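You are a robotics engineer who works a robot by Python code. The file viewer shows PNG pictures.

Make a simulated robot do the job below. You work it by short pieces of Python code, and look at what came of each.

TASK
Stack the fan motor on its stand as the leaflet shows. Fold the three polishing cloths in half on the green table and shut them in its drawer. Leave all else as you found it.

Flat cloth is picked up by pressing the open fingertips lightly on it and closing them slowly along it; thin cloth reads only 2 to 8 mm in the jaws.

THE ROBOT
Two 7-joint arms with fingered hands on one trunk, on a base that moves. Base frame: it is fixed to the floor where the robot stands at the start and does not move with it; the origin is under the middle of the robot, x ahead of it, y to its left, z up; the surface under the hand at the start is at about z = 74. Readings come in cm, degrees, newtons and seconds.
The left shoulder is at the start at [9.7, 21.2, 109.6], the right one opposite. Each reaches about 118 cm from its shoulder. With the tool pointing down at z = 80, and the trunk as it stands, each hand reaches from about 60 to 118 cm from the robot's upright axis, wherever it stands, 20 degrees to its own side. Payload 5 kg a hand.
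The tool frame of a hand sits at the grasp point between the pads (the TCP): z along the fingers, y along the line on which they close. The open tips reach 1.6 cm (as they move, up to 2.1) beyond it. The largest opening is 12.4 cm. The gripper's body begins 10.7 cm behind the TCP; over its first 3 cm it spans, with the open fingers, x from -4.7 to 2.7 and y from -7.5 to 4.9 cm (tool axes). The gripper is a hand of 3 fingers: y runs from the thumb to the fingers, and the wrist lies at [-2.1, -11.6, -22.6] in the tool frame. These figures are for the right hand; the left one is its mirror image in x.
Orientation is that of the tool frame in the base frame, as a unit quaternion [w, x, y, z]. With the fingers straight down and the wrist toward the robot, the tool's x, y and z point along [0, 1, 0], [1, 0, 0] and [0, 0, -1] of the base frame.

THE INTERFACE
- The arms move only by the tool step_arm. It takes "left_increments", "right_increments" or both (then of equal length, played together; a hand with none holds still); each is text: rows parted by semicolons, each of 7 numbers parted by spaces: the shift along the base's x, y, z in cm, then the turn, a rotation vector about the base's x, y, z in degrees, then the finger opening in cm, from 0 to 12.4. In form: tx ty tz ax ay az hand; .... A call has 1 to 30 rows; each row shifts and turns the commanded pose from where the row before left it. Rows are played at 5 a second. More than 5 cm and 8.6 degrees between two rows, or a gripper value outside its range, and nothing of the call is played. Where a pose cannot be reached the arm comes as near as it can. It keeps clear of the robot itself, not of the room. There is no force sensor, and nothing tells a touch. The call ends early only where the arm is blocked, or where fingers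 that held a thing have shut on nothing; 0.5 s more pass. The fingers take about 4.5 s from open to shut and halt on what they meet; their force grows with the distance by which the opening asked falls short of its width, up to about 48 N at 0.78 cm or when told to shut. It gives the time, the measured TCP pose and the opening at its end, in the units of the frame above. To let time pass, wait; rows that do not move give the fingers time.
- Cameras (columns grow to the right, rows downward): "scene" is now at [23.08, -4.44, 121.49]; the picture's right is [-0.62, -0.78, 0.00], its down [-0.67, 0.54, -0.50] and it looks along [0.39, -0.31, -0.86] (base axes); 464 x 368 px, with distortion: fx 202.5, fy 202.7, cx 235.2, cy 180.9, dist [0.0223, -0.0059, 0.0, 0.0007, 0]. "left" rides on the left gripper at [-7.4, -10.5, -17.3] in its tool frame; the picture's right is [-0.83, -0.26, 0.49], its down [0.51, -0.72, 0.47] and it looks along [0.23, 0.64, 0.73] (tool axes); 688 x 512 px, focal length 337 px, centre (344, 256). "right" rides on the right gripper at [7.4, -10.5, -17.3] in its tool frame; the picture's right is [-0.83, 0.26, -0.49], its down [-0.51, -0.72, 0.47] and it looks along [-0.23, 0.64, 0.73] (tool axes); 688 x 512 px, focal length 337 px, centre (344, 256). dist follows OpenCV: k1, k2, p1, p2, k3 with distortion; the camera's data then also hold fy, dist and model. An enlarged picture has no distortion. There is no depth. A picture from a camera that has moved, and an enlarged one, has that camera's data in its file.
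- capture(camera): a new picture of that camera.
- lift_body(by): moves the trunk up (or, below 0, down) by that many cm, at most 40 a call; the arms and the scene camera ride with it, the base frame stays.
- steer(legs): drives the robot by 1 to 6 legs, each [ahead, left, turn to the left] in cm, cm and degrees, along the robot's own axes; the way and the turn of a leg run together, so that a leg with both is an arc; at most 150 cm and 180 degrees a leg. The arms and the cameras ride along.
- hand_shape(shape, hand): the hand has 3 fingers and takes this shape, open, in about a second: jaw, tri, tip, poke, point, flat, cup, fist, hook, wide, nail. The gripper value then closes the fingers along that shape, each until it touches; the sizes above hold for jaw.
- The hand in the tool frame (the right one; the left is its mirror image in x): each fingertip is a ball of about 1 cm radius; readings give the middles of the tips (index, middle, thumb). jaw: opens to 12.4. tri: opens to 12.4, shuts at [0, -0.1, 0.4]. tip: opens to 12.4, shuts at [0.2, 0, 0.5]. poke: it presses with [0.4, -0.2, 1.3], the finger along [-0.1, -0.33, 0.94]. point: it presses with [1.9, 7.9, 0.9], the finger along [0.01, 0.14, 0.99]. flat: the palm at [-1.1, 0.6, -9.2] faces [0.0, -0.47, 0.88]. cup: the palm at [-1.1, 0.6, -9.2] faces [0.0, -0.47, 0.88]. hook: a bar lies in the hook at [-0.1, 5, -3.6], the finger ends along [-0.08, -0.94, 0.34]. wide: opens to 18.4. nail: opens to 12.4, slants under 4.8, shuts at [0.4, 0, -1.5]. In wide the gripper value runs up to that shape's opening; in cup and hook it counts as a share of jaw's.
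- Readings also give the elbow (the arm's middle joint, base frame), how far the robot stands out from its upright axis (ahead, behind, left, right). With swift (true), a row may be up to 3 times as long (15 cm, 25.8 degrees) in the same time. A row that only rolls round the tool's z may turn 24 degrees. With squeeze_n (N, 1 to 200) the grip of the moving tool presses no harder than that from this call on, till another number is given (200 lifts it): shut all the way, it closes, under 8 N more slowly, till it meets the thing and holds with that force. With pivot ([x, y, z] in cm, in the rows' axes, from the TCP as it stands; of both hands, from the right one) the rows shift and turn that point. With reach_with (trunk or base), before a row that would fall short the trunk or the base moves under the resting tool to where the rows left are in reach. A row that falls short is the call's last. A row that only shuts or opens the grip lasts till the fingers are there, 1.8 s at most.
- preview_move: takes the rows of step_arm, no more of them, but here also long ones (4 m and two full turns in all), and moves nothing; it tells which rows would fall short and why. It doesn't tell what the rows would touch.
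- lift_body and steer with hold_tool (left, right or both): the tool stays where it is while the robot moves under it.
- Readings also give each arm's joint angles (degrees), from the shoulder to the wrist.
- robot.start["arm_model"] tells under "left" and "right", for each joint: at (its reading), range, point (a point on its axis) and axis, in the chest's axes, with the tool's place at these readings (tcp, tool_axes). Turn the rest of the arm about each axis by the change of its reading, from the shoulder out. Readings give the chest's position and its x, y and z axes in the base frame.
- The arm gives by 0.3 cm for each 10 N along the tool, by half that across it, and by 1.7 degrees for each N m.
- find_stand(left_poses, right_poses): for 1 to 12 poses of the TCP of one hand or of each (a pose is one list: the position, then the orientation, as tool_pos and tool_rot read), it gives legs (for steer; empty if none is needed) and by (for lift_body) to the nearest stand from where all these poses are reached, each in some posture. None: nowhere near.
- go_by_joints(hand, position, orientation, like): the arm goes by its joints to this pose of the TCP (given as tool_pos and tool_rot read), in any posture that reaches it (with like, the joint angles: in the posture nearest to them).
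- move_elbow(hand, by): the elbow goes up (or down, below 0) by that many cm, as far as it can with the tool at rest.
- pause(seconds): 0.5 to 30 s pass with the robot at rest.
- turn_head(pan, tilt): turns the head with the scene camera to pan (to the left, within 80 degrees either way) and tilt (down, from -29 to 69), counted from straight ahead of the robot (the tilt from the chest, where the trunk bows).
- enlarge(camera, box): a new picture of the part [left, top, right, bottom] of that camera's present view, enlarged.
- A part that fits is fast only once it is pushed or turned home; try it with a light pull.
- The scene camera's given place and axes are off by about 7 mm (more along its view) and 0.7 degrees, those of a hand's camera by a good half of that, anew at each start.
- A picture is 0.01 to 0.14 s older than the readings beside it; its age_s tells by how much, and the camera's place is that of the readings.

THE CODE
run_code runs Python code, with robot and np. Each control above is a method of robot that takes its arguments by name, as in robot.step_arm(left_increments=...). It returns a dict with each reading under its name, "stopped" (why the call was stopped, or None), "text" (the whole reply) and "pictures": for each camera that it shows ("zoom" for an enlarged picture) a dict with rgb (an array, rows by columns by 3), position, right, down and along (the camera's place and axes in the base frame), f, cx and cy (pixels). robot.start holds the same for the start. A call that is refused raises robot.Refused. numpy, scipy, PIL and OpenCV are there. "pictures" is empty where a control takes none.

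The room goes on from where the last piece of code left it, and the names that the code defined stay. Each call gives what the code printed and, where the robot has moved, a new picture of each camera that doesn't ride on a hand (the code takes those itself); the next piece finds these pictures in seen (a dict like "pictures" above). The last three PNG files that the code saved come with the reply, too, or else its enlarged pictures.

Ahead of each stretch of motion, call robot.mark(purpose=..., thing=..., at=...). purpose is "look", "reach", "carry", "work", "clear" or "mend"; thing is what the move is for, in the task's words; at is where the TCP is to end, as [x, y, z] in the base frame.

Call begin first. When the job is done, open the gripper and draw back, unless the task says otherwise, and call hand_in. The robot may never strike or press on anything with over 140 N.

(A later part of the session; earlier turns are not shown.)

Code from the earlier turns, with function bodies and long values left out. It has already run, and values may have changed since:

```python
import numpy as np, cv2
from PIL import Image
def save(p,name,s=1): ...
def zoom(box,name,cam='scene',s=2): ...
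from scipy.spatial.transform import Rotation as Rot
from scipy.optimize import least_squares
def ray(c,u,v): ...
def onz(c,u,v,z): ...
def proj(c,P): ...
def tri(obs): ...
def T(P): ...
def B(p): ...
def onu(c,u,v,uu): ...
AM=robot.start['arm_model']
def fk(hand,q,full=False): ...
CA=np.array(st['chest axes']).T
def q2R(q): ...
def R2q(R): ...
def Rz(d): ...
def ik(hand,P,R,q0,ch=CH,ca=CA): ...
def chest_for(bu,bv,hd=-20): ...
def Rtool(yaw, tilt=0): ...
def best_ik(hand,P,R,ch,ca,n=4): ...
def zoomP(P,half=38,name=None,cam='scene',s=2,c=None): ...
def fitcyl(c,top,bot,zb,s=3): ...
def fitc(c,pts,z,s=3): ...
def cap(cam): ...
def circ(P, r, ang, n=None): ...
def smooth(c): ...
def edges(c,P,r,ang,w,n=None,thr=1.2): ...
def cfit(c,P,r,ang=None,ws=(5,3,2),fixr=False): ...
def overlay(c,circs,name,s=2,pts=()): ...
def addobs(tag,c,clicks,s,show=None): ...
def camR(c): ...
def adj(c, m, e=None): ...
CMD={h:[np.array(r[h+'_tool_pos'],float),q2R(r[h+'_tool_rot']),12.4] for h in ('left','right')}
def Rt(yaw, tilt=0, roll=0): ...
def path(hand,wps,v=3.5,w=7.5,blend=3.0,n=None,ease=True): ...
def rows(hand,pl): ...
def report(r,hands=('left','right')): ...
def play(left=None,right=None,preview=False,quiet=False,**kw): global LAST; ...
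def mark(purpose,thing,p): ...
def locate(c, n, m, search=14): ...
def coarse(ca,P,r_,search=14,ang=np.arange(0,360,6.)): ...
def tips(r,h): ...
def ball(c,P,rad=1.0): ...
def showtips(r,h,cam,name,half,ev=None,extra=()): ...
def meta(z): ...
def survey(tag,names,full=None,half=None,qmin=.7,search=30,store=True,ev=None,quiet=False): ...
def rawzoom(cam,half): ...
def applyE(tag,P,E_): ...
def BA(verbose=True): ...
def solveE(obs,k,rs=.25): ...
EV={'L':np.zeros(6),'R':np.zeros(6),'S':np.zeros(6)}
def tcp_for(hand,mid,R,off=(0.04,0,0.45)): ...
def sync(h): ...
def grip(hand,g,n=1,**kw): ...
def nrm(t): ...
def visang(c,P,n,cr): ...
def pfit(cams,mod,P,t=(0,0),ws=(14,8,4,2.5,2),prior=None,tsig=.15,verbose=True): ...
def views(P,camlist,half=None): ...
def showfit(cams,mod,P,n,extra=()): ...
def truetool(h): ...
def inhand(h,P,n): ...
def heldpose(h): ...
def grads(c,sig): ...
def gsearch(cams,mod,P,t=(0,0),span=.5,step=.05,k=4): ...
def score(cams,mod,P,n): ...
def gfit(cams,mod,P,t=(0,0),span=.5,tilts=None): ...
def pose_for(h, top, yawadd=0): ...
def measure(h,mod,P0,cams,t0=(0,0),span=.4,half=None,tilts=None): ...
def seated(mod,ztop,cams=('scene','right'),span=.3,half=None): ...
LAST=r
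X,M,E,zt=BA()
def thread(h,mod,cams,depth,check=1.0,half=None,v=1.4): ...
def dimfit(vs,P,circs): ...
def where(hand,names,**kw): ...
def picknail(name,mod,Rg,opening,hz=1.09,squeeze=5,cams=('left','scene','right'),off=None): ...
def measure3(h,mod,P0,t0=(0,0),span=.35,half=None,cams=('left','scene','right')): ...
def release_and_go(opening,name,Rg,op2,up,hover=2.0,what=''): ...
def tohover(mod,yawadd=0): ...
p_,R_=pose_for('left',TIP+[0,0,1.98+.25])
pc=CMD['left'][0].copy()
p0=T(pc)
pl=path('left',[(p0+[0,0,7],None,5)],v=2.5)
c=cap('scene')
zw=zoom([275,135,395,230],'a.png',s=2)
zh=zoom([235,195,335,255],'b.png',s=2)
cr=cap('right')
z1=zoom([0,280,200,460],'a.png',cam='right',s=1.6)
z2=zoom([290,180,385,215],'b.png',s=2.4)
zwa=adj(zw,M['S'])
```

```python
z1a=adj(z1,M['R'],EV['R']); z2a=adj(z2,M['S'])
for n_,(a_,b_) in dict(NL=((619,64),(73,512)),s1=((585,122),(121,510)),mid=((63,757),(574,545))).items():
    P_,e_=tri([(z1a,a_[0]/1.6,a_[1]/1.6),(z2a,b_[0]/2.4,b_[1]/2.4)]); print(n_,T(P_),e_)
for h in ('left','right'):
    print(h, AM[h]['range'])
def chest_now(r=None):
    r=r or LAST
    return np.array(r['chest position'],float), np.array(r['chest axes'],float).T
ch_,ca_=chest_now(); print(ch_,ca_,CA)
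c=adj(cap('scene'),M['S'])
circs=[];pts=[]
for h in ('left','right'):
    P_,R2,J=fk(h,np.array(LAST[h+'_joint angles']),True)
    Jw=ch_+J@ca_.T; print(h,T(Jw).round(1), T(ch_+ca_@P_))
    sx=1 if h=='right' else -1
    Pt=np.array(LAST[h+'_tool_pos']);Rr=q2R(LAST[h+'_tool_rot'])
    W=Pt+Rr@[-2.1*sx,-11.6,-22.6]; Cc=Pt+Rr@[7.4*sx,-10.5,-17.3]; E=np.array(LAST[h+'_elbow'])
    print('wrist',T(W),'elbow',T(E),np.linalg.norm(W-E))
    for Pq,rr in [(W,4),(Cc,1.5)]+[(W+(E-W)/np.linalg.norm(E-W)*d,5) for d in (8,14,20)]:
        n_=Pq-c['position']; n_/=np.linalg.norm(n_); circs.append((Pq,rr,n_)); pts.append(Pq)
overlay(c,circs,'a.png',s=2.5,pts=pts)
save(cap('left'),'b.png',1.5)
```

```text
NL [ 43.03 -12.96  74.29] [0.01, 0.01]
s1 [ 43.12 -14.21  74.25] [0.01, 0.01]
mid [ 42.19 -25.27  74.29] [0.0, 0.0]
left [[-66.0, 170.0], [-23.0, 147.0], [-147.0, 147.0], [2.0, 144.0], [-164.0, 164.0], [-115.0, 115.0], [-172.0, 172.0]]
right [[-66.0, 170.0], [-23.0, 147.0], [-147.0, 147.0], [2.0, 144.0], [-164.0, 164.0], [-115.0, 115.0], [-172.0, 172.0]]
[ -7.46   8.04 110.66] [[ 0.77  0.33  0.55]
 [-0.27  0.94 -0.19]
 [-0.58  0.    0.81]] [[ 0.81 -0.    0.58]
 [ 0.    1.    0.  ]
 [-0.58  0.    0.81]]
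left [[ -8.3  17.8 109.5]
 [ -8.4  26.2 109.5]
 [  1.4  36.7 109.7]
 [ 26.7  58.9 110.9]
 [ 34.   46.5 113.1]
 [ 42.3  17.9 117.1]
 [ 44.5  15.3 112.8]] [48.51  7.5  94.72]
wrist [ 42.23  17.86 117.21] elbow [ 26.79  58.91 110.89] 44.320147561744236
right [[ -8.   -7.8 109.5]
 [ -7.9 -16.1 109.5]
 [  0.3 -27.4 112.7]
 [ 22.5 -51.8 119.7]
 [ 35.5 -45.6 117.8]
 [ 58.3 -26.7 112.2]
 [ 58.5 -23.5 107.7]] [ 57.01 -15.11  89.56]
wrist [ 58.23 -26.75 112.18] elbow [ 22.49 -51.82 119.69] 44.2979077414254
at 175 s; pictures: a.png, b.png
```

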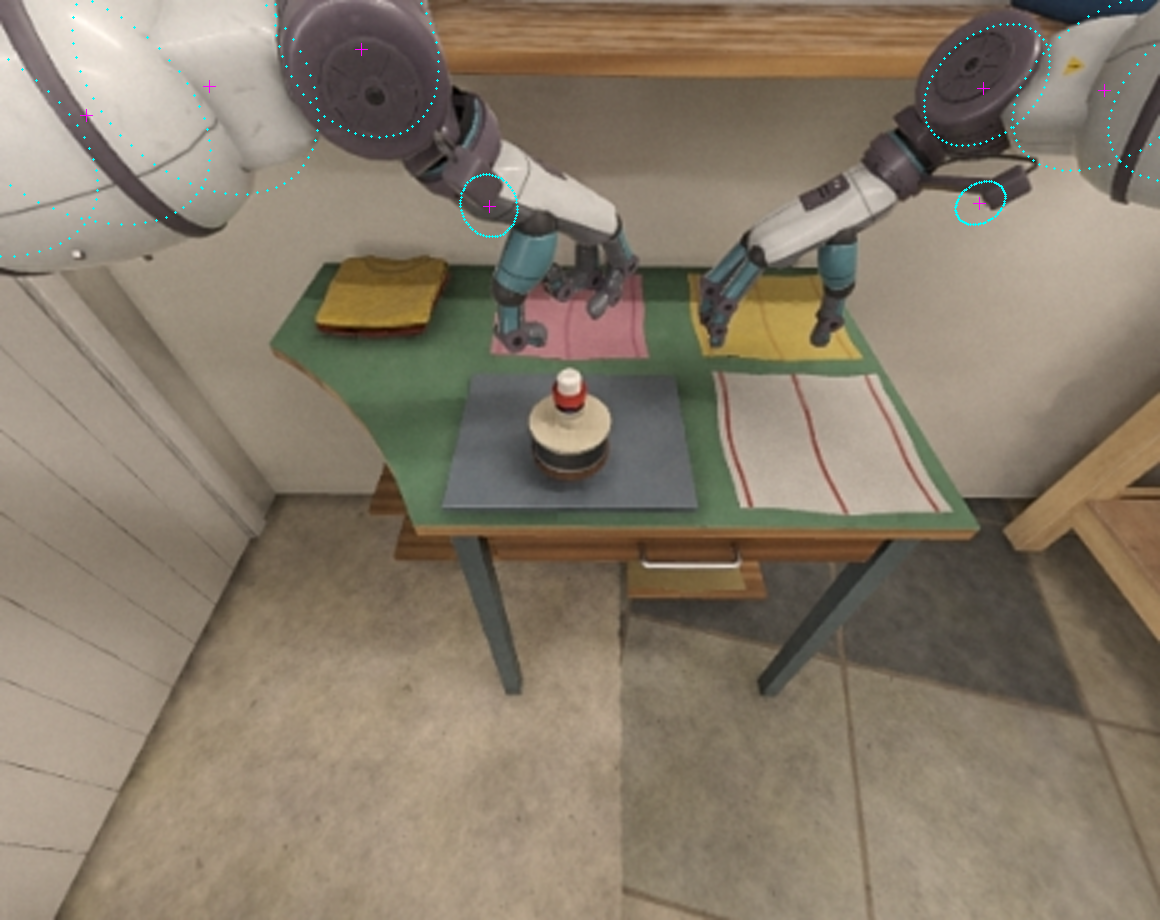

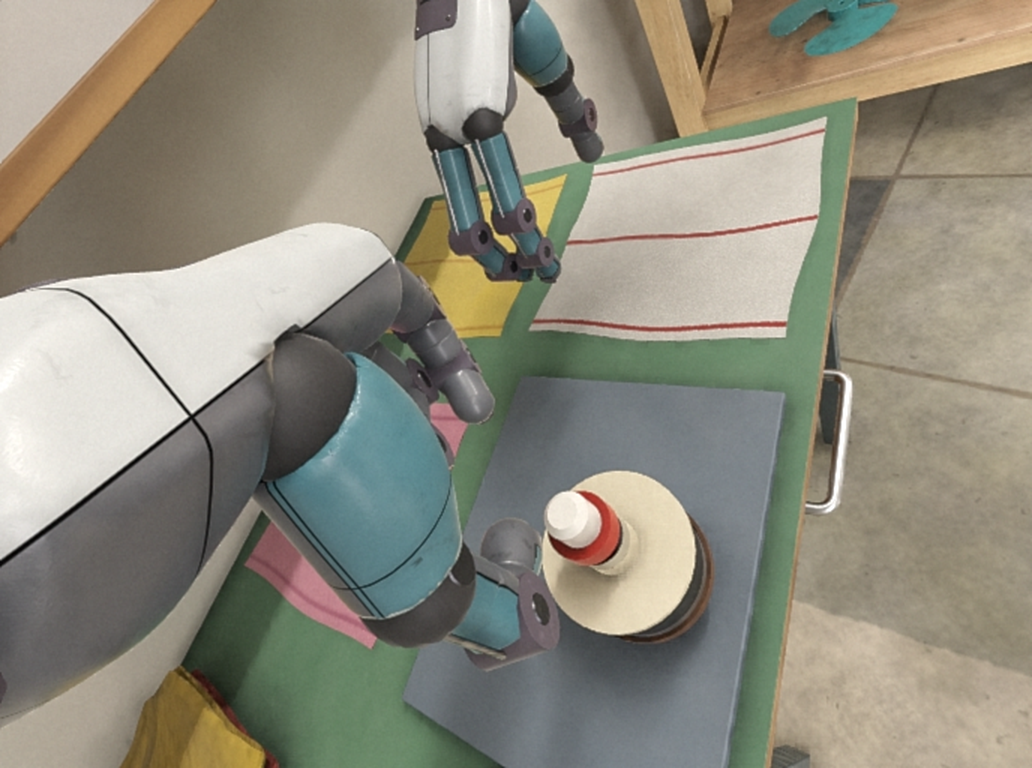

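```python
zl=zoom([495,235,640,355],'a.png',cam='left',s=1.5)
zl2=zoom([330,50,590,240],'b.png',cam='left',s=1.5)
zh=zoom([245,205,310,240],'c.png',s=2.2)
```

```text
at 175 s; pictures: a.png, b.png, c.png
```

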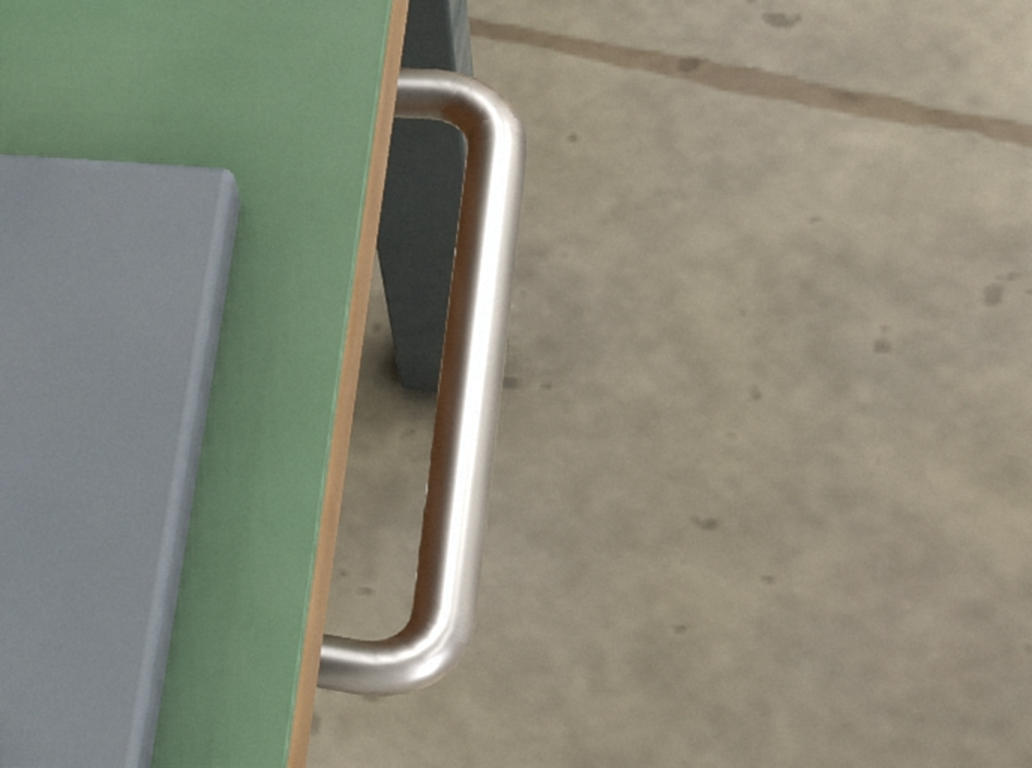

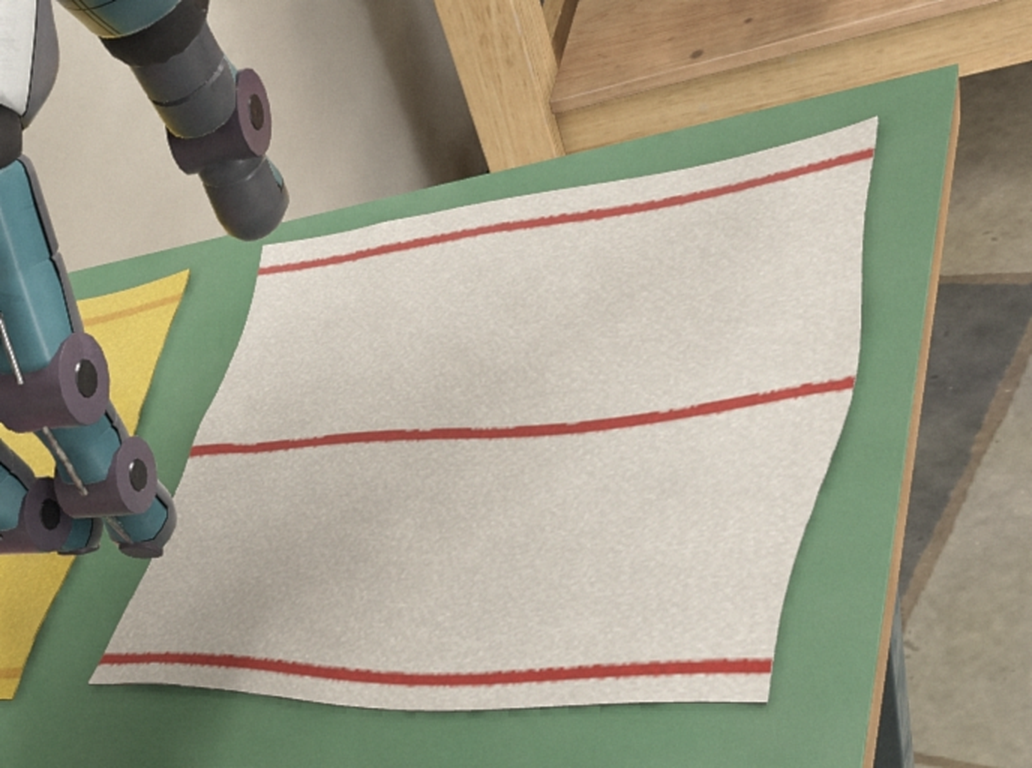

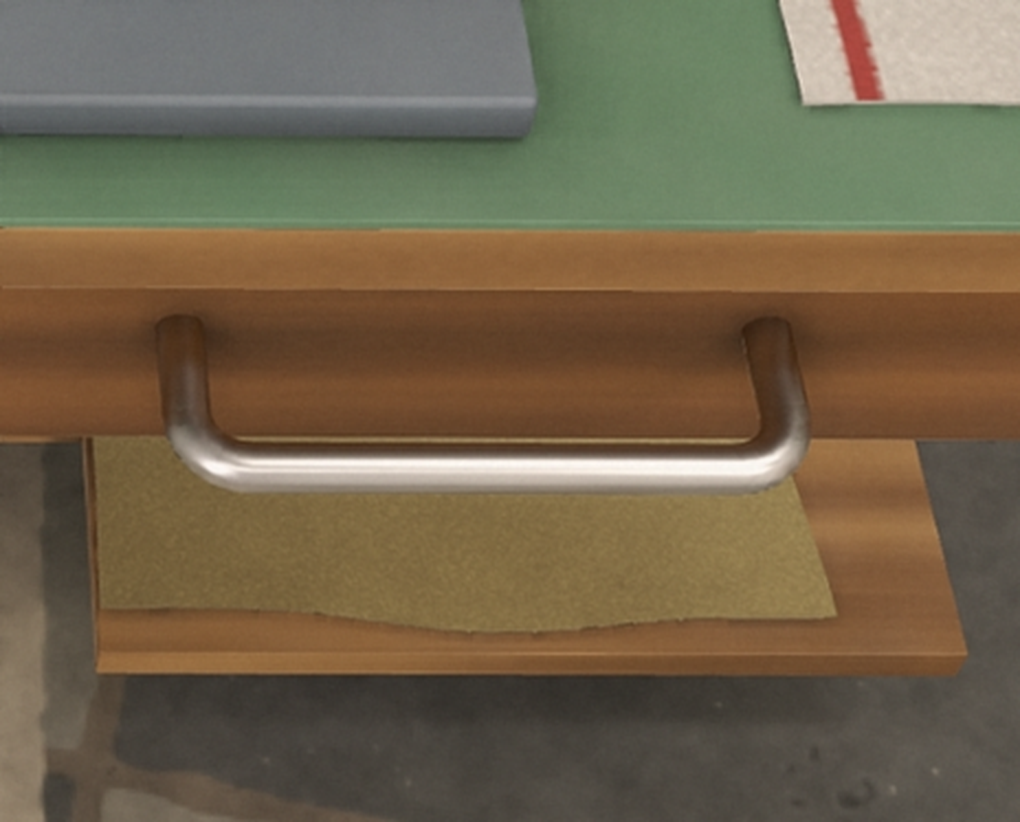

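```python
zla=adj(zl,M['L'],EV['L']); zl2a=adj(zl2,M['L'],EV['L']); zha=adj(zh,M['S'])
for n_,(a_,b_) in dict(hL=((437,673),(194,466)),hR=((497,97),(794,467))).items():
    P_,e_=tri([(zla,a_[0]/1.5,a_[1]/1.5),(zha,b_[0]/2.2,b_[1]/2.2)]); print(n_,T(P_),e_)
for n_,(a_,b_) in dict(FL=((89,684),(78,106)),FR=((263,245),(591,117)),NR=((878,116),(822,544)),NL=((768,703),(165,532)),NM=((853,382),(495,555)),FM=((191,451),(332,118)),yNL=((13,699),(49,58)),yNR=((190,269),(547,68)),tabNR=((957,65),(905,597))).items():
    P_,e_=tri([(zl2a,a_[0]/1.5,a_[1]/1.5),(zwa,b_[0]/2,b_[1]/2)]); print(n_,T(P_),e_)
# handle root on the panel, at the handle's height
for zz in (66,67,68): print(zz,T(onz(zha,181/2.2,330/2.2,zz)),T(onz(zha,767/2.2,330/2.2,zz)))
for uu in (41,42,43): print(uu,T(onu(zha,500/2.2,438/2.2,uu)),T(onu(z2a,664/2.4,768/2.4,uu)))
print('table underside',T(onu(zha,500/2.2,290/2.2,40.3)),T(onu(zha,500/2.2,229/2.2,40.3)))
print('bar dia', 50/2.2/zha['f']*np.linalg.norm(B([37,-7,67])-zha['position']))
```

```text
hL [38.95 -1.79 67.6 ] [0.04, 0.04]
hR [ 39.15 -13.64  67.46] [0.03, 0.03]
FL [ 68.18 -13.55  74.33] [0.06, 0.06]
FR [ 68.03 -38.49  74.23] [0.01, 0.01]
NR [ 42.75 -37.77  74.5 ] [0.06, 0.06]
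NL [ 42.96 -12.88  74.42] [0.02, 0.02]
NM [ 42.13 -25.2   74.4 ] [0.04, 0.04]
FM [ 67.48 -25.7   74.4 ] [0.02, 0.02]
yNL [ 71.66 -12.62  74.54] [0.04, 0.04]
yNR [ 71.64 -37.58  74.42] [0.06, 0.06]
tabNR [ 40.58 -39.98  74.21] [0.04, 0.04]
66 [42.99 -1.9  66.  ] [ 43.14 -14.16  66.  ]
67 [42.38 -1.77 67.  ] [ 42.53 -13.82  67.  ]
68 [41.76 -1.65 68.  ] [ 41.91 -13.48  68.  ]
41 [41.   -8.43 65.18] [ 41.   -30.76  65.51]
42 [42.   -8.85 63.43] [ 42.   -31.85  63.76]
43 [43.   -9.27 61.68] [ 43.   -32.93  62.02]
table underside [40.3  -7.23 71.93] [40.3  -6.89 74.01]
bar dia 1.0171974523358516
at 175 s; pictures: none, as the robot has not moved
```

```python
import matplotlib
```

```text
Traceback (most recent call last):
  File "code90", line 1, in <module>
    import matplotlib
ModuleNotFoundError: No module named 'matplotlib'
at 175 s; pictures: none, as the robot has not moved
```

```python
from scipy import ndimage as ndi
def sample(c,Ptab):
    Pb=np.array([B(p_) for p_ in Ptab.reshape(-1,3)]); q=proj(c,Pb)
    im=c['rgb'].astype(float)
    out=np.stack([ndi.map_coordinates(im[...,k],[q[:,1]-.5,q[:,0]-.5],order=1,cval=np.nan) for k in range(3)],-1)
    return out.reshape(Ptab.shape)
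def trace(cs,axis,rng,c0,z=74.3):
    s_=np.arange(rng[0],rng[1],0.05); t_=np.arange(c0-1.6,c0+1.6,0.01)
    S,Tt=np.meshgrid(s_,t_,indexing='ij')
    G=np.stack([Tt,S,np.full_like(S,z)],-1) if axis=='v' else np.stack([S,Tt,np.full_like(S,z)],-1)
    res=[]
    for c in cs:
        I=sample(c,G); r_=I[...,0]; w=(r_-np.nanmean(r_[:,:10]))/(np.nanmean(r_[:,-10:])-np.nanmean(r_[:,:10]))
        g=np.abs(ndi.gaussian_filter1d(np.nan_to_num(r_),3,axis=1,order=1)); g[:,:8]=0; g[:,-8:]=0
        e=[]
        for i in range(len(s_)):
            if np.isnan(r_[i]).any(): e.append(np.nan); continue
            k=g[i].argmax(); ww=g[i,max(k-8,0):k+9]**2; e.append((t_[max(k-8,0):k+9]*ww).sum()/ww.sum())
        res.append(e)
    return s_,np.array(res)
cs=[adj(robot.enlarge(camera='right',box=b_)['pictures']['zoom'],M['R'],EV['R']) for b_ in ([0,280,240,460],[120,275,380,420])]
s_,e=trace(cs[:1],'v',(-26,-13.2),42.7)
s2,e2=trace(cs[1:],'u',(43.3,60),-12.8)
def plot(series,name,W=1100,H=300):
    im=np.full((H*len(series),W,3),255,np.uint8)
    for j,(x,y) in enumerate(series):
        m=np.isfinite(y); x=x[m];y=y[m]; lo,hi=np.percentile(y,[2,98]); pad=(hi-lo)*.2; lo-=pad;hi+=pad
        for xx in range(int(np.ceil(x[0])),int(x[-1])+1):
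            X_=int((xx-x[0])/(x[-1]-x[0])*(W-1)); cv2.line(im,(X_,H*j),(X_,H*j+H),(220,220,220)); cv2.putText(im,str(xx),(X_,H*j+H-4),0,.4,(0,0,0))
        for a_,b_ in zip(x,y):
            cv2.circle(im,(int((a_-x[0])/(x[-1]-x[0])*(W-1)),int(H*j+np.clip((hi-b_)/(hi-lo),0,1)*(H-1))),1,(200,0,0),-1)
        cv2.putText(im,'%.3f..%.3f'%(lo,hi),(5,H*j+14),0,.5,(0,0,200))
    Image.fromarray(im).save(name)
d1=ndi.gaussian_filter1d(e[0],2.5,order=1)/.05; d2=ndi.gaussian_filter1d(e2[0],2.5,order=1)/.05
plot([(s_,e[0]),(s_,d1),(s2,e2[0]),(s2,d2)],'a.png',H=220)
```

```text
at 175 s; pictures: a.png
```

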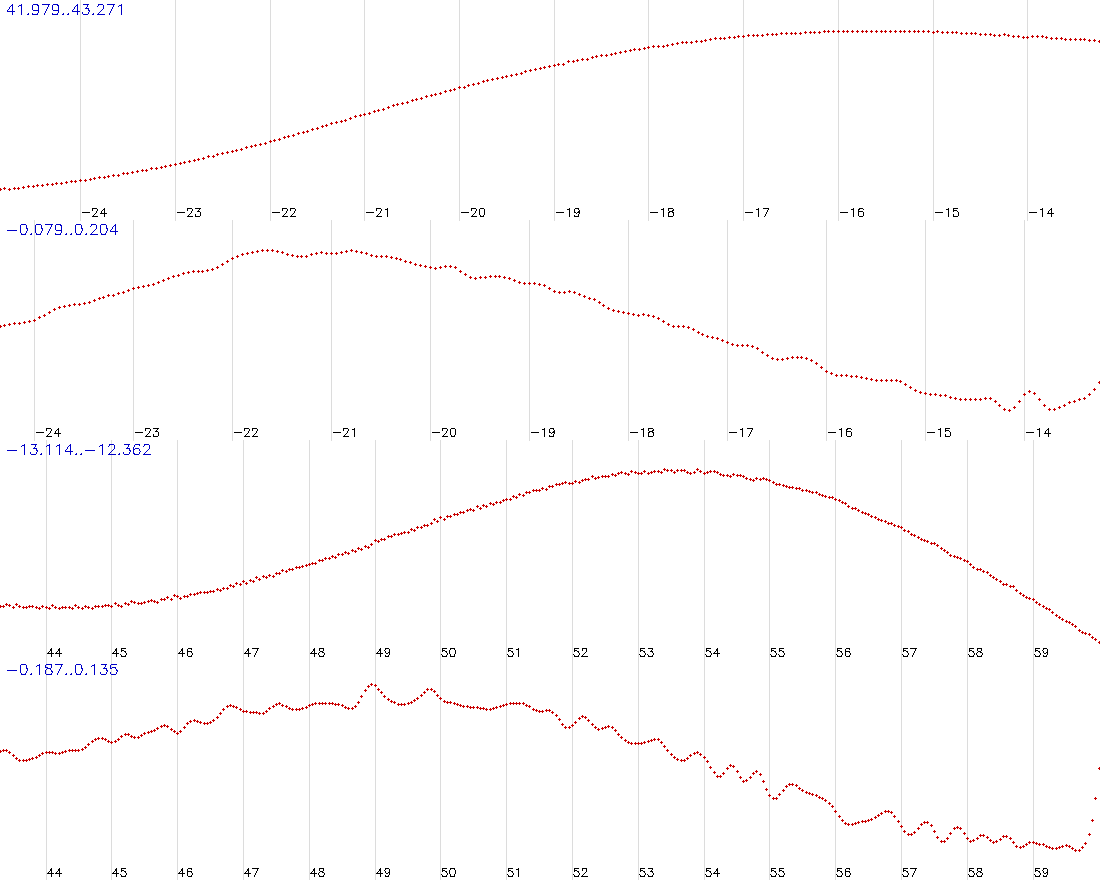

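```python
cl=adj(cap('left'),M['L'],EV['L'])
for uv in [(687,511),(687,300),(687,120),(560,511),(620,100)]: print(uv,T(onz(cl,*uv,0)).round(0))
def body(h,q,ch,ca):
    P_,R2,J=fk(h,np.array(q,float),True); Pw=ch+ca@P_; Rw=ca@R2; Jw=ch+J@ca.T; sx=1 if h=='right' else -1
    W=Pw+Rw@[-2.1*sx,-11.6,-22.6]; E=Jw[3]; d=(E-W)/np.linalg.norm(E-W)
    sp=[(W,4.8,'wrist'),(Pw+Rw@[7.6*sx,-11.5,-18.2],2.4,'cam'),(Pw+Rw@[-1.5*sx,-7,-17],3.5,'hand'),(Pw+Rw@[-1*sx,-3,-12],4.2,'hand'),(Pw+Rw@[-.5*sx,1,-8],4,'hand'),(Pw+Rw@[0,-4.5,-7],2.5,'thumb')]
    sp+=[(W+d*k,r_,'fore') for k,r_ in ((6,4.8),(11,5.8),(16,7),(22,7.3),(28,7.3),(35,7.3))]+[(E,8,'elbow')]
    S=Jw[1]; sp+=[(E+(S-E)*k,7.5,'upper') for k in (.2,.4,.6)]
    return [(T(p_),r_,n_) for p_,r_,n_ in sp]
def dbox(p_,lo,hi): return np.linalg.norm(np.maximum(np.maximum(np.array(lo)-p_,p_-np.array(hi)),0))
def dcyl(p_,c,r_,z1): return np.hypot(max(np.hypot(*(p_[:2]-c))-r_,0),max(p_[2]-z1,0))
def clear(h,q,ch,ca):
    o={}
    for p_,r_,n_ in body(h,q,ch,ca):
        for k,d in (('shelf',dbox(p_,[72,-90,110],[110,70,135])),('wall',102-p_[0]),('motor',min(dcyl(p_,np.array([48.23,7.33]),4.8,84),dcyl(p_,np.array([48.23,7.33]),1.6,90.1))),('table',dbox(p_,[40.4,-40,60],[101,55,74.2]))):
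            if k not in o or d-r_<o[k][0]: o[k]=(round(float(d-r_),1),n_)
    return o
def marg(h,q):
    lo,hi=np.array(AM[h]['range']).T; return round(float(min((q-lo).min(),(hi-q).min())),0)
qg=np.array([95,45,-70,100,50,-45,60.])
for bu,bv in [(-15,-25),(-15,-35)]:
    ch,ca=chest_for(bu,bv)
    print('BASE',bu,bv)
    for nm,uu,zz,tl in [('w far',64,75.5,0),('w mid',55,85,15),('w near',47,76,25),('y far',93,75.5,0),('y mid',84,84,18),('y near',76,76,20)]:
        for h,vv,yw in (('left',-15.5,-10),('right',-35.5,10)):
            q,e=ik(h,B([uu,vv,zz]),Rt(yw,tl),qg,ch,ca)
            print(nm,h,q.round().astype(int).tolist(),round(e,2),marg(h,q),body(h,q,ch,ca)[12][0].round(0),clear(h,q,ch,ca))
```

```text
(687, 511) [18.  9.  0.]
(687, 300) [ 17. -38.   0.]
(687, 120) [  16. -101.   -0.]
(560, 511) [39. 19.  0.]
(620, 100) [  33. -115.    0.]
BASE -15 -25
w far left [104, 43, -77, 108, 44, -71, 57] 0.0 36.0 [30. 26. 97.] {'shelf': (17.7, 'wrist'), 'wall': (32.9, 'hand'), 'motor': (1.7, 'fore'), 'table': (5.3, 'hand')}
w far right [104, 44, -77, 108, 45, -71, 57] 0.0 36.0 [ 29. -77.  97.] {'shelf': (17.7, 'wrist'), 'wall': (32.9, 'hand'), 'motor': (31.7, 'cam'), 'table': (5.3, 'hand')}
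w mid left [102, 51, -71, 131, 31, -78, 68] 0.0 13.0 [25. 31. 97.] {'shelf': (20.8, 'hand'), 'wall': (44.0, 'hand'), 'motor': (10.4, 'fore'), 'table': (13.9, 'thumb')}
w mid right [102, 52, -71, 131, 31, -77, 67] 0.0 13.0 [ 24. -82.  98.] {'shelf': (20.8, 'hand'), 'wall': (44.0, 'hand'), 'motor': (35.6, 'cam'), 'table': (13.9, 'thumb')}
w near left [81, 54, -72, 140, 0, -76, 75] 0.0 4.0 [17. 33. 89.] {'shelf': (34.0, 'hand'), 'wall': (53.3, 'hand'), 'motor': (13.3, 'hand'), 'table': (3.7, 'thumb')}
w near right [80, 56, -72, 141, 0, -74, 75] 0.0 3.0 [ 16. -84.  89.] {'shelf': (34.0, 'hand'), 'wall': (53.3, 'hand'), 'motor': (35.1, 'hand'), 'table': (3.7, 'thumb')}
y far left [112, 14, -72, 42, 59, -54, 20] 0.0 37.0 [ 41.   5. 100.] {'shelf': (5.4, 'fore'), 'wall': (3.9, 'hand'), 'motor': (2.9, 'fore'), 'table': (5.3, 'hand')}
y far right [112, 15, -72, 43, 60, -54, 19] 0.0 38.0 [ 41. -55. 100.] {'shelf': (5.4, 'fore'), 'wall': (3.9, 'hand'), 'motor': (43.1, 'cam'), 'table': (5.3, 'hand')}
y mid left [110, 34, -74, 85, 37, -54, 50] 0.0 57.0 [35. 20. 99.] {'shelf': (4.9, 'wrist'), 'wall': (15.4, 'hand'), 'motor': (2.7, 'fore'), 'table': (12.6, 'thumb')}
y mid right [109, 35, -74, 85, 38, -53, 49] 0.0 58.0 [ 34. -71.  99.] {'shelf': (4.9, 'wrist'), 'wall': (15.4, 'hand'), 'motor': (37.6, 'cam'), 'table': (12.6, 'thumb')}
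y near left [99, 40, -73, 98, 23, -55, 60] 0.0 46.0 [30. 24. 93.] {'shelf': (17.0, 'wrist'), 'wall': (23.7, 'hand'), 'motor': (-3.3, 'fore'), 'table': (4.3, 'thumb')}
y near right [99, 41, -73, 98, 24, -54, 59] 0.0 46.0 [ 30. -75.  93.] {'shelf': (17.0, 'wrist'), 'wall': (23.7, 'hand'), 'motor': (32.7, 'cam'), 'table': (4.3, 'thumb')}
BASE -15 -35
w far left [103, 53, -75, 109, 49, -65, 50] 0.0 35.0 [24. 22. 98.] {'shelf': (17.7, 'wrist'), 'wall': (32.9, 'hand'), 'motor': (3.7, 'fore'), 'table': (5.3, 'hand')}
w far right [106, 34, -79, 105, 42, -75, 62] 0.0 39.0 [ 34. -80.  96.] {'shelf': (17.7, 'wrist'), 'wall': (32.9, 'hand'), 'motor': (31.7, 'cam'), 'table': (5.3, 'hand')}
w mid left [99, 64, -68, 131, 36, -67, 62] 0.0 13.0 [ 17.  28. 100.] {'shelf': (20.8, 'hand'), 'wall': (44.0, 'hand'), 'motor': (13.6, 'fore'), 'table': (13.9, 'thumb')}
w mid right [104, 39, -75, 128, 28, -86, 72] 0.0 16.0 [ 32. -84.  96.] {'shelf': (20.8, 'hand'), 'wall': (44.0, 'hand'), 'motor': (35.6, 'cam'), 'table': (13.9, 'thumb')}
w near left [79, 70, -70, 141, 2, -61, 78] 0.0 3.0 [ 9. 30. 96.] {'shelf': (34.0, 'hand'), 'wall': (53.3, 'hand'), 'motor': (13.3, 'hand'), 'table': (3.7, 'thumb')}
w near right [85, 41, -77, 137, -3, -86, 75] 0.0 7.0 [ 24. -85.  85.] {'shelf': (34.0, 'hand'), 'wall': (53.3, 'hand'), 'motor': (35.1, 'hand'), 'table': (3.7, 'thumb')}
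y far left [111, 21, -70, 43, 63, -54, 12] 0.0 41.0 [39.  0. 99.] {'shelf': (5.7, 'fore'), 'wall': (3.9, 'hand'), 'motor': (4.6, 'fore'), 'table': (5.3, 'hand')}
y far right [113, 6, -73, 37, 57, -54, 23] 0.0 29.0 [ 42. -58. 100.] {'shelf': (5.1, 'fore'), 'wall': (3.9, 'hand'), 'motor': (43.1, 'cam'), 'table': (5.3, 'hand')}
y mid left [109, 42, -73, 85, 43, -49, 43] 0.0 59.0 [ 31.  16. 100.] {'shelf': (4.9, 'wrist'), 'wall': (15.4, 'hand'), 'motor': (3.3, 'fore'), 'table': (12.6, 'thumb')}
y mid right [111, 26, -76, 82, 33, -57, 55] 0.0 49.0 [ 38. -74.  99.] {'shelf': (4.9, 'wrist'), 'wall': (15.4, 'hand'), 'motor': (37.6, 'cam'), 'table': (12.6, 'thumb')}
y near left [98, 49, -72, 98, 29, -48, 54] 0.0 46.0 [25. 20. 95.] {'shelf': (17.0, 'wrist'), 'wall': (23.7, 'hand'), 'motor': (-0.7, 'fore'), 'table': (4.3, 'thumb')}
y near right [101, 31, -75, 95, 20, -60, 64] 0.0 49.0 [ 34. -78.  92.] {'shelf': (17.0, 'wrist'), 'wall': (23.7, 'hand'), 'motor': (32.7, 'cam'), 'table': (4.3, 'thumb')}
at 175 s; pictures: none, as the robot has not moved
```

```python
def ike(h,P,R,q0,ch,ca,ez):
    Pc=ca.T@(P-ch);Rc=ca.T@R; lo,hi=np.array(AM[h]['range']).T
    def f(q):
        p,r,J=fk(h,q,True)
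        return np.r_[p-Pc,30*Rot.from_matrix(r@Rc.T).as_rotvec(),0.02*((ch+ca@J[3])[2]-ez),0.0003*(q-q0)]
    s=least_squares(f,np.clip(q0,lo+2.1,hi-2.1),bounds=(lo+2,hi-2),max_nfev=60)
    return s.x,np.linalg.norm(s.fun[:6])
def cl_str(o): return ' '.join('%s %.0f'%(k[0],v[0]) for k,v in o.items())
for bu,bv,hd in [(-14,-42,10),(-12,-50,18)]:
    ch,ca=chest_for(bu,bv,-20+hd)
    print('BASE',bu,bv,hd)
    for nm,uu,zz,tl in [('w far',64,75.5,0),('w near',47,76,20),('y far',93,75.5,0),('y mid',84,84,15),('y near',76,76,15)]:
        for h,vv,yw in (('left',-15.5,-5),('right',-35.5,15)):
            out=[]
            for ez in (95,108):
                q,e=ike(h,B([uu,vv,zz]),Rt(yw,tl),qg,ch,ca,ez)
                out.append('%s e%.1f m%d %s'%(q.round().astype(int).tolist(),e,marg(h,q),cl_str(clear(h,q,ch,ca))))
            print(nm,h[0],' | '.join(out))
```

```text
BASE -14 -42 10
w far l [100, 44, -71, 104, 48, -68, 45] e0.0 m40 s 18 w 33 m 5 t 5 | [124, 45, -102, 104, 54, -53, 58] e0.0 m40 s 18 w 33 m 8 t 5
w far r [102, 40, -75, 109, 40, -78, 63] e0.0 m35 s 17 w 33 m 33 t 5 | [125, 40, -103, 109, 48, -65, 77] e0.0 m35 s 17 w 33 m 33 t 5
w near l [86, 64, -72, 136, 14, -61, 69] e0.0 m8 s 33 w 53 m 14 t 4 | [126, 63, -116, 136, 8, -57, 91] e0.0 m8 s 33 w 53 m 14 t 4
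w near r [103, 45, -93, 139, 8, -90, 90] e0.0 m5 s 30 w 53 m 35 t 4 | [126, 40, -118, 139, 12, -86, 109] e0.0 m5 s 22 w 52 m 35 t 4
y far l [105, -1, -19, 29, 21, -60, -6] e0.0 m22 s 7 w 4 m 13 t 5 | [121, 8, -99, 29, 91, -44, 8] e0.0 m27 s 4 w 4 m 12 t 5
y far r [105, 16, -57, 50, 44, -62, 24] e0.0 m39 s 6 w 4 m 44 t 5 | [125, 19, -107, 50, 80, -44, 36] e0.0 m40 s 2 w 4 m 44 t 5
y mid l [104, 29, -62, 78, 42, -56, 32] e0.0 m52 s 4 w 15 m 3 t 13 | [124, 33, -96, 78, 53, -41, 49] e0.0 m46 s 4 w 15 m 9 t 13
y mid r [103, 33, -64, 87, 33, -64, 48] e0.0 m51 s 3 w 15 m 39 t 13 | [124, 36, -96, 87, 43, -52, 65] e0.0 m46 s 3 w 15 m 39 t 13
y near l [103, 39, -74, 91, 37, -51, 48] e0.0 m53 s 15 w 23 m 2 t 5 | [125, 39, -107, 91, 39, -39, 69] e0.0 m40 s 15 w 23 m 6 t 5
y near r [103, 39, -77, 98, 27, -62, 64] e0.0 m46 s 14 w 23 m 34 t 5 | [125, 38, -107, 98, 32, -53, 83] e0.0 m40 s 14 w 23 m 34 t 5
BASE -12 -50 18
w far l [102, 41, -71, 100, 52, -64, 36] e0.0 m44 s 18 w 33 m 7 t 5 | [124, 42, -102, 100, 59, -49, 48] e0.0 m44 s 18 w 33 m 10 t 5
w far r [102, 42, -75, 112, 38, -82, 71] e0.0 m32 s 17 w 33 m 33 t 5 | [125, 42, -103, 112, 46, -70, 85] e0.0 m32 s 15 w 33 m 33 t 5
w near l [86, 64, -69, 132, 21, -51, 60] e0.0 m12 s 33 w 53 m 14 t 4 | [125, 63, -115, 132, 11, -46, 84] e0.0 m12 s 33 w 53 m 14 t 4
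w near r [104, 41, -95, 139, 8, -100, 97] e0.0 m5 s 22 w 48 m 35 t 4 | [126, 36, -117, 139, 16, -96, 115] e0.0 m5 s 14 w 44 m 35 t 4
y far l [116, -6, -50, 9, 56, -49, -14] e0.5 m7 s 5 w 4 m 18 t 5 | [116, -6, -51, 9, 57, -49, -14] e0.5 m7 s 5 w 4 m 19 t 5
y far r [105, 24, -61, 58, 43, -65, 34] e0.0 m47 s 6 w 4 m 44 t 5 | [125, 26, -105, 58, 70, -48, 47] e0.0 m42 s 1 w 4 m 44 t 5
y mid l [105, 24, -61, 73, 47, -53, 22] e0.0 m47 s 4 w 15 m 6 t 13 | [124, 28, -96, 73, 61, -37, 38] e0.0 m46 s 4 w 15 m 11 t 13
y mid r [102, 37, -64, 91, 30, -69, 55] e0.0 m46 s 3 w 15 m 39 t 13 | [124, 40, -95, 91, 40, -58, 72] e0.0 m46 s 3 w 15 m 39 t 13
y near l [104, 35, -75, 87, 43, -46, 38] e0.0 m57 s 15 w 23 m 5 t 5 | [125, 35, -107, 87, 45, -33, 59] e0.0 m40 s 15 w 23 m 7 t 5
y near r [102, 42, -76, 102, 24, -68, 70] e0.0 m42 s 14 w 23 m 34 t 5 | [125, 41, -107, 102, 30, -60, 89] e0.0 m40 s 12 w 23 m 34 t 5
at 175 s; pictures: none, as the robot has not moved
```

```python
ch,ca=chest_for(-19,-45,-20+8)
q0=np.array(LAST['right_joint angles'],float)
def show_lin(q0,q1,ch,ca,h='right'):
    for s in np.linspace(0,1,9):
        q=q0+(q1-q0)*s; P_,R2,J=fk(h,q,True); b=body(h,q,ch,ca)
        print(round(s,2),T(ch+ca@P_).round(0),'wr',b[0][0].round(0),'el',b[12][0].round(0),cl_str(clear(h,q,ch,ca)))
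for tgt in ([52,-42,88],[35,-55,88]):
    q1,e=ike('right',B(tgt),Rt(20),qg,ch,ca,104); print(tgt,q1.round(),e); show_lin(q0,q1,ch,ca)
```

```text
[52, -42, 88] [116.  45. -77. 122.  54. -82.  63.] 9.865218192186168e-06
0.0 [ 58. -55.  90.] wr [ 60. -67. 112.] el [ 28. -96. 120.] s 7 w 37 m 55 t 23
0.12 [ 62. -64.  98.] wr [ 56. -80. 117.] el [  19. -103.  123.] s 8 w 37 m 68 t 36
0.25 [ 65. -74. 104.] wr [ 51. -91. 116.] el [  10. -108.  121.] s 6 w 36 m 80 t 47
0.38 [ 67. -82. 105.] wr [ 46. -96. 112.] el [   5. -111.  115.] s 6 w 36 m 89 t 54
0.5 [ 68. -85. 102.] wr [ 45. -94. 106.] el [   4. -111.  107.] s 5 w 35 m 86 t 51
0.62 [ 69. -79.  95.] wr [ 46. -87. 102.] el [   8. -109.   99.] s 7 w 33 m 79 t 44
0.75 [ 68. -66.  91.] wr [ 48. -74. 103.] el [  16. -105.   95.] s 10 w 33 m 67 t 32
0.88 [ 62. -50.  89.] wr [ 46. -60. 106.] el [ 25. -98.  97.] s 14 w 37 m 54 t 21
1.0 [ 52. -42.  88.] wr [ 42. -48. 111.] el [ 33. -91. 104.] s 20 w 45 m 42 t 18
[35, -55, 88] [111.  66. -70. 142.  63. -82.  62.] 4.1534205207146435
0.0 [ 58. -55.  90.] wr [ 60. -67. 112.] el [ 28. -96. 120.] s 7 w 37 m 55 t 23
0.12 [ 60. -60.  97.] wr [ 56. -76. 117.] el [  21. -101.  124.] s 10 w 39 m 63 t 33
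0.25 [ 62. -66. 104.] wr [ 50. -84. 118.] el [  13. -106.  125.] s 9 w 39 m 72 t 42
0.38 [ 63. -72. 108.] wr [ 45. -88. 116.] el [   6. -109.  121.] s 9 w 39 m 80 t 49
0.5 [ 63. -76. 107.] wr [ 41. -88. 113.] el [   3. -111.  115.] s 10 w 40 m 82 t 50
0.62 [ 61. -75. 102.] wr [ 39. -84. 110.] el [   4. -111.  109.] s 11 w 41 m 78 t 45
0.75 [ 57. -68.  96.] wr [ 37. -77. 109.] el [   8. -110.  104.] s 15 w 44 m 71 t 37
0.88 [ 49. -59.  91.] wr [ 34. -68. 110.] el [  14. -107.  103.] s 22 w 49 m 62 t 29
1.0 [ 38. -55.  88.] wr [ 30. -61. 112.] el [  21. -103.  105.] s 31 w 58 m 55 t 22
at 175 s; pictures: none, as the robot has not moved
```

```python
ch,ca=chest_now()
q1,e=ike('right',B([58,-37,87]),Rt(10),qg,ch,ca,104); print(q1.round(),e); show_lin(q0,q1,ch,ca)
for nm,uu,zz,tl in [('w hov',60,85,0),('w far',64,75.5,0),('w mid',56,85,12),('w near',47,76,20)]:
    for h,vv,yw in (('left',-15.5,-10),('right',-35.5,10)):
        out=[]
        for ez in (100,110,122):
            q,e=ike(h,B([uu,vv,zz]),Rt(yw,tl),qg,ch,ca,ez)
            out.append('%s e%.1f m%d M%.0f'%(q.round().astype(int).tolist(),e,marg(h,q),clear(h,q,ch,ca)['motor'][0]))
        print(nm,h[0],' | '.join(out))
```

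```text
[ 99.  74. -59. 107.  71. -63.  24.] 1.4646914758607785e-05
0.0 [ 57. -15.  90.] wr [ 58. -27. 112.] el [ 23. -52. 120.] s 9 w 39 m 19 t 19
0.12 [ 61. -22.  98.] wr [ 55. -37. 117.] el [ 15. -56. 124.] s 9 w 38 m 30 t 27
0.25 [ 64. -31. 106.] wr [ 49. -46. 120.] el [  7. -59. 125.] s 7 w 37 m 42 t 33
0.38 [ 65. -42. 111.] wr [ 44. -53. 120.] el [  1. -61. 123.] s 8 w 38 m 53 t 37
0.5 [ 65. -52. 111.] wr [ 40. -57. 117.] el [ -3. -63. 118.] s 9 w 39 m 56 t 36
0.62 [ 63. -58. 106.] wr [ 39. -58. 113.] el [ -5. -64. 113.] s 10 w 40 m 55 t 33
0.75 [ 63. -56.  97.] wr [ 41. -55. 110.] el [ -3. -64. 108.] s 10 w 39 m 51 t 28
0.88 [ 61. -48.  90.] wr [ 44. -49. 108.] el [  2. -63. 104.] s 13 w 38 m 44 t 20
1.0 [ 58. -37.  87.] wr [ 47. -41. 110.] el [  8. -61. 104.] s 16 w 39 m 38 t 17
w hov l [113, 9, -78, 93, 44, -87, 68] e0.0 m28 M7 | [127, 10, -93, 93, 55, -77, 77] e0.0 m33 M12 | [142, 7, -112, 93, 67, -62, 86] e0.0 m28 M16
w hov r [91, 69, -49, 105, 66, -66, 24] e0.0 m39 M35 | [128, 73, -95, 105, 73, -53, 29] e0.0 m39 M35 | [166, 65, -145, 105, 81, -37, 35] e0.0 m2 M35
w far l [114, 9, -89, 85, 44, -74, 71] e0.0 m32 M2 | [128, 7, -106, 85, 55, -63, 81] e0.0 m30 M6 | [143, -1, -129, 85, 69, -46, 92] e0.0 m18 M10
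w far r [97, 66, -67, 97, 64, -54, 25] e0.0 m47 M32 | [130, 67, -109, 97, 70, -41, 32] e0.0 m38 M32 | [154, 58, -145, 97, 76, -26, 40] e0.0 m2 M32
w mid l [114, 12, -83, 106, 31, -88, 79] e0.0 m27 M7 | [127, 12, -97, 106, 40, -80, 90] e0.0 m35 M11 | [143, 8, -113, 106, 48, -68, 103] e0.0 m27 M15
w mid r [68, 76, -32, 117, 58, -53, 31] e0.0 m27 M35 | [133, 82, -104, 117, 58, -41, 40] e0.0 m27 M35 | [168, 78, -144, 117, 57, -34, 47] e0.0 m2 M35
w near l [115, 11, -102, 116, 18, -91, 100] e0.0 m24 M8 | [128, 7, -113, 116, 25, -86, 113] e0.0 m28 M10 | [143, -2, -127, 116, 33, -77, 130] e0.0 m20 M13
w near r [158, 93, -145, 127, 23, -30, 64] e0.0 m2 M35 | [61, 92, -50, 127, 18, -29, 72] e0.0 m17 M35 | [11, 109, -11, 127, -12, -28, 114] e0.0 m17 M35
at 175 s; pictures: none, as the robot has not moved
```

```python
def sim(h,pl,q0,ch,ca,every=1,pr=True):
    q=np.array(q0,float); worst={}
    for i,(P_,R2,g_) in enumerate(pl):
        q,e=ik(h,P_,R2,q,ch,ca); o=clear(h,q,ch,ca)
        for k in o: worst[k]=min(worst.get(k,(99,)),o[k])
        if pr and (i%every==0 or i==len(pl)-1): print(h[0],i,T(P_).round(0),q.round().astype(int).tolist(),'e%.1f'%e,'el',body(h,q,ch,ca)[12][0].round(0),cl_str(o))
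    if not pr: print(h,worst,q.round(),'e%.1f'%e)
    return q
ch,ca=chest_now()
plR=path('right',[([41,-40,86],Rt(20),6)])
qq=sim('right',plR,LAST['right_joint angles'],ch,ca,2)
q1,e=ike('right',B([54,-39,85]),Rt(15),qg,ch,ca,104); print(q1.round(),e); show_lin(qq,q1,ch,ca)
r=play(right=plR,preview=True)
```

```text
r 0 [ 56. -16.  89.] [-31, 125, 61, 99, -48, 53, 126] e0.0 el [ 21. -53. 120.] s 11 w 41 m 20 t 19
r 2 [ 53. -22.  89.] [-25, 116, 55, 107, -58, 48, 141] e0.0 el [ 14. -58. 119.] s 17 w 45 m 23 t 18
r 4 [ 49. -28.  88.] [-20, 105, 51, 114, -71, 46, 158] e0.0 el [  7. -61. 116.] s 22 w 48 m 28 t 18
r 6 [ 45. -33.  87.] [20, 109, 4, 120, -73, 33, 170] e0.0 el [  0. -61. 124.] s 26 w 52 m 33 t 17
r 8 [ 42. -39.  86.] [28, 129, -20, 124, -59, 10, 170] e0.0 el [ -0. -54. 138.] s 29 w 55 m 39 t 16
r 9 [ 41. -40.  86.] [28, 132, -24, 125, -56, 7, 170] e0.0 el [ -0. -53. 139.] s 30 w 56 m 40 t 16
[ 87.  79. -49. 111.  75. -59.  17.] 2.382326689822075e-05
0.0 [ 41. -40.  86.] wr [ 31. -46. 109.] el [ -0. -53. 139.] s 30 w 56 m 40 t 16
0.12 [ 46. -42.  90.] wr [ 30. -49. 109.] el [ -4. -56. 136.] s 26 w 53 m 43 t 19
0.25 [ 50. -45.  94.] wr [ 30. -51. 108.] el [ -7. -59. 131.] s 22 w 50 m 48 t 22
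0.38 [ 53. -50.  95.] wr [ 31. -52. 108.] el [ -9. -61. 126.] s 20 w 49 m 48 t 24
0.5 [ 54. -53.  95.] wr [ 32. -52. 107.] el [ -9. -63. 120.] s 19 w 47 m 48 t 24
0.62 [ 55. -55.  92.] wr [ 34. -51. 106.] el [ -7. -64. 115.] s 19 w 46 m 47 t 23
0.75 [ 55. -52.  88.] wr [ 37. -50. 106.] el [ -5. -64. 111.] s 19 w 44 m 45 t 20
0.88 [ 55. -47.  86.] wr [ 40. -47. 106.] el [ -1. -64. 107.] s 20 w 43 m 42 t 16
1.0 [ 54. -39.  85.] wr [ 43. -44. 108.] el [  3. -62. 104.] s 20 w 43 m 39 t 15
10 every row is in reach
right fingertips at the last pose, as now bent (base frame): [[30.5, -50.4, 85.5], [30.5, -52.8, 85.5], [18.9, -51.7, 85.6]]
at 175 s; pictures: scene
```

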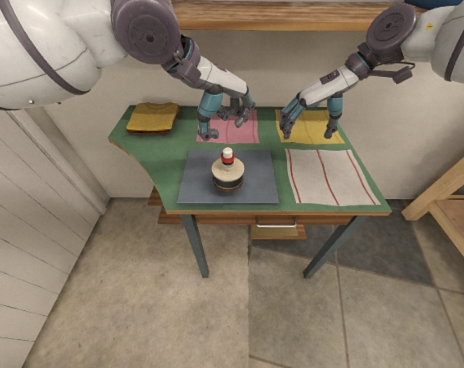

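```python
mark('reach','white polishing cloth',[55,-44,85])
plR=path('right',[([48,-32,88],Rt(58),12.4)])
r=play(right=plR)
ch,ca=chest_now()
q1,e=ike('right',B([55,-44,85]),Rt(15),qg,ch,ca,103); print(q1.round(),e); show_lin(np.array(LAST['right_joint angles'],float),q1,ch,ca)
```

```text
right t 176.7 [ 47.97 -32.    87.98] err [-0.03 -0.   -0.02] [-0.09  0.24  0.2 ] gap 12.17 tips [[1.33, 6.78, 0.56], [-1.2, 7.07, 0.54], [0.04, -7.23, 0.23]] q [-19, 102, 51, 111, -64, 52, 144] elb [  4. -62. 115.]
[ 78.  79. -39. 105.  78. -60.   9.] 3.3132056028339134e-05
0.0 [ 48. -32.  88.] wr [ 44. -43. 111.] el [  4. -62. 115.] s 22 w 49 m 32 t 18
0.12 [ 52. -31.  94.] wr [ 42. -47. 111.] el [  1. -63. 115.] s 19 w 47 m 35 t 22
0.25 [ 56. -33. 100.] wr [ 41. -50. 111.] el [ -1. -63. 114.] s 15 w 45 m 41 t 26
0.38 [ 60. -38. 105.] wr [ 40. -52. 111.] el [ -3. -64. 112.] s 13 w 43 m 47 t 29
0.5 [ 63. -45. 105.] wr [ 39. -53. 110.] el [ -4. -64. 110.] s 11 w 41 m 49 t 30
0.62 [ 64. -51. 102.] wr [ 39. -54. 109.] el [ -4. -64. 108.] s 10 w 39 m 49 t 29
0.75 [ 63. -53.  95.] wr [ 40. -53. 108.] el [ -2. -64. 105.] s 11 w 39 m 48 t 25
0.88 [ 60. -50.  89.] wr [ 42. -51. 107.] el [ -0. -63. 104.] s 15 w 40 m 46 t 20
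1.0 [ 55. -44.  85.] wr [ 44. -49. 108.] el [  2. -63. 103.] s 19 w 42 m 44 t 15
at 177 s; pictures: scene
```

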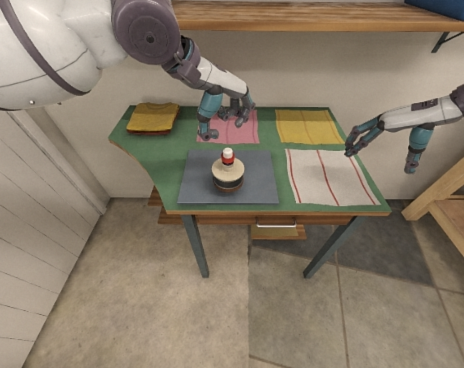

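```python
zy=adj(zoom([268,100,352,152],'a.png',s=2.2),M['S'])
Rq=Rt(15)
r=robot.go_by_joints(hand='right',position=[float(x) for x in B([55,-44,85])],orientation=[float(x) for x in R2q(Rq)],like=[float(x) for x in q1])
LAST=r; CMD['right'][0]=B([55,-44,85]); CMD['right'][1]=Rq
print(r['stopped']); report(r)
save(cap('right'),'b.png',1.4)
```

```text
None
left t 182.9 [48.5   7.45 94.76] err [-0.03  0.02 -0.04] [ 0.02 -0.2  -0.15] gap 4.97 tips [[-0.29, 3.43, -1.32], [1.28, -0.56, -5.73], [-0.15, -3.57, -1.52]] q [127, 47, -82, 121, 79, -63, 27] elb [ 27.  59. 111.]
right t 182.9 [ 54.98 -44.    84.98] err [-0.02  0.   -0.02] [-0.21 -0.15  0.06] gap 11.81 tips [[1.33, 6.78, 0.56], [-1.2, 7.07, 0.54], [0.05, -7.22, 0.27]] q [78, 79, -39, 105, 78, -60, 8] elb [  2. -63. 103.]
at 183 s; pictures: scene, a.png, b.png
```

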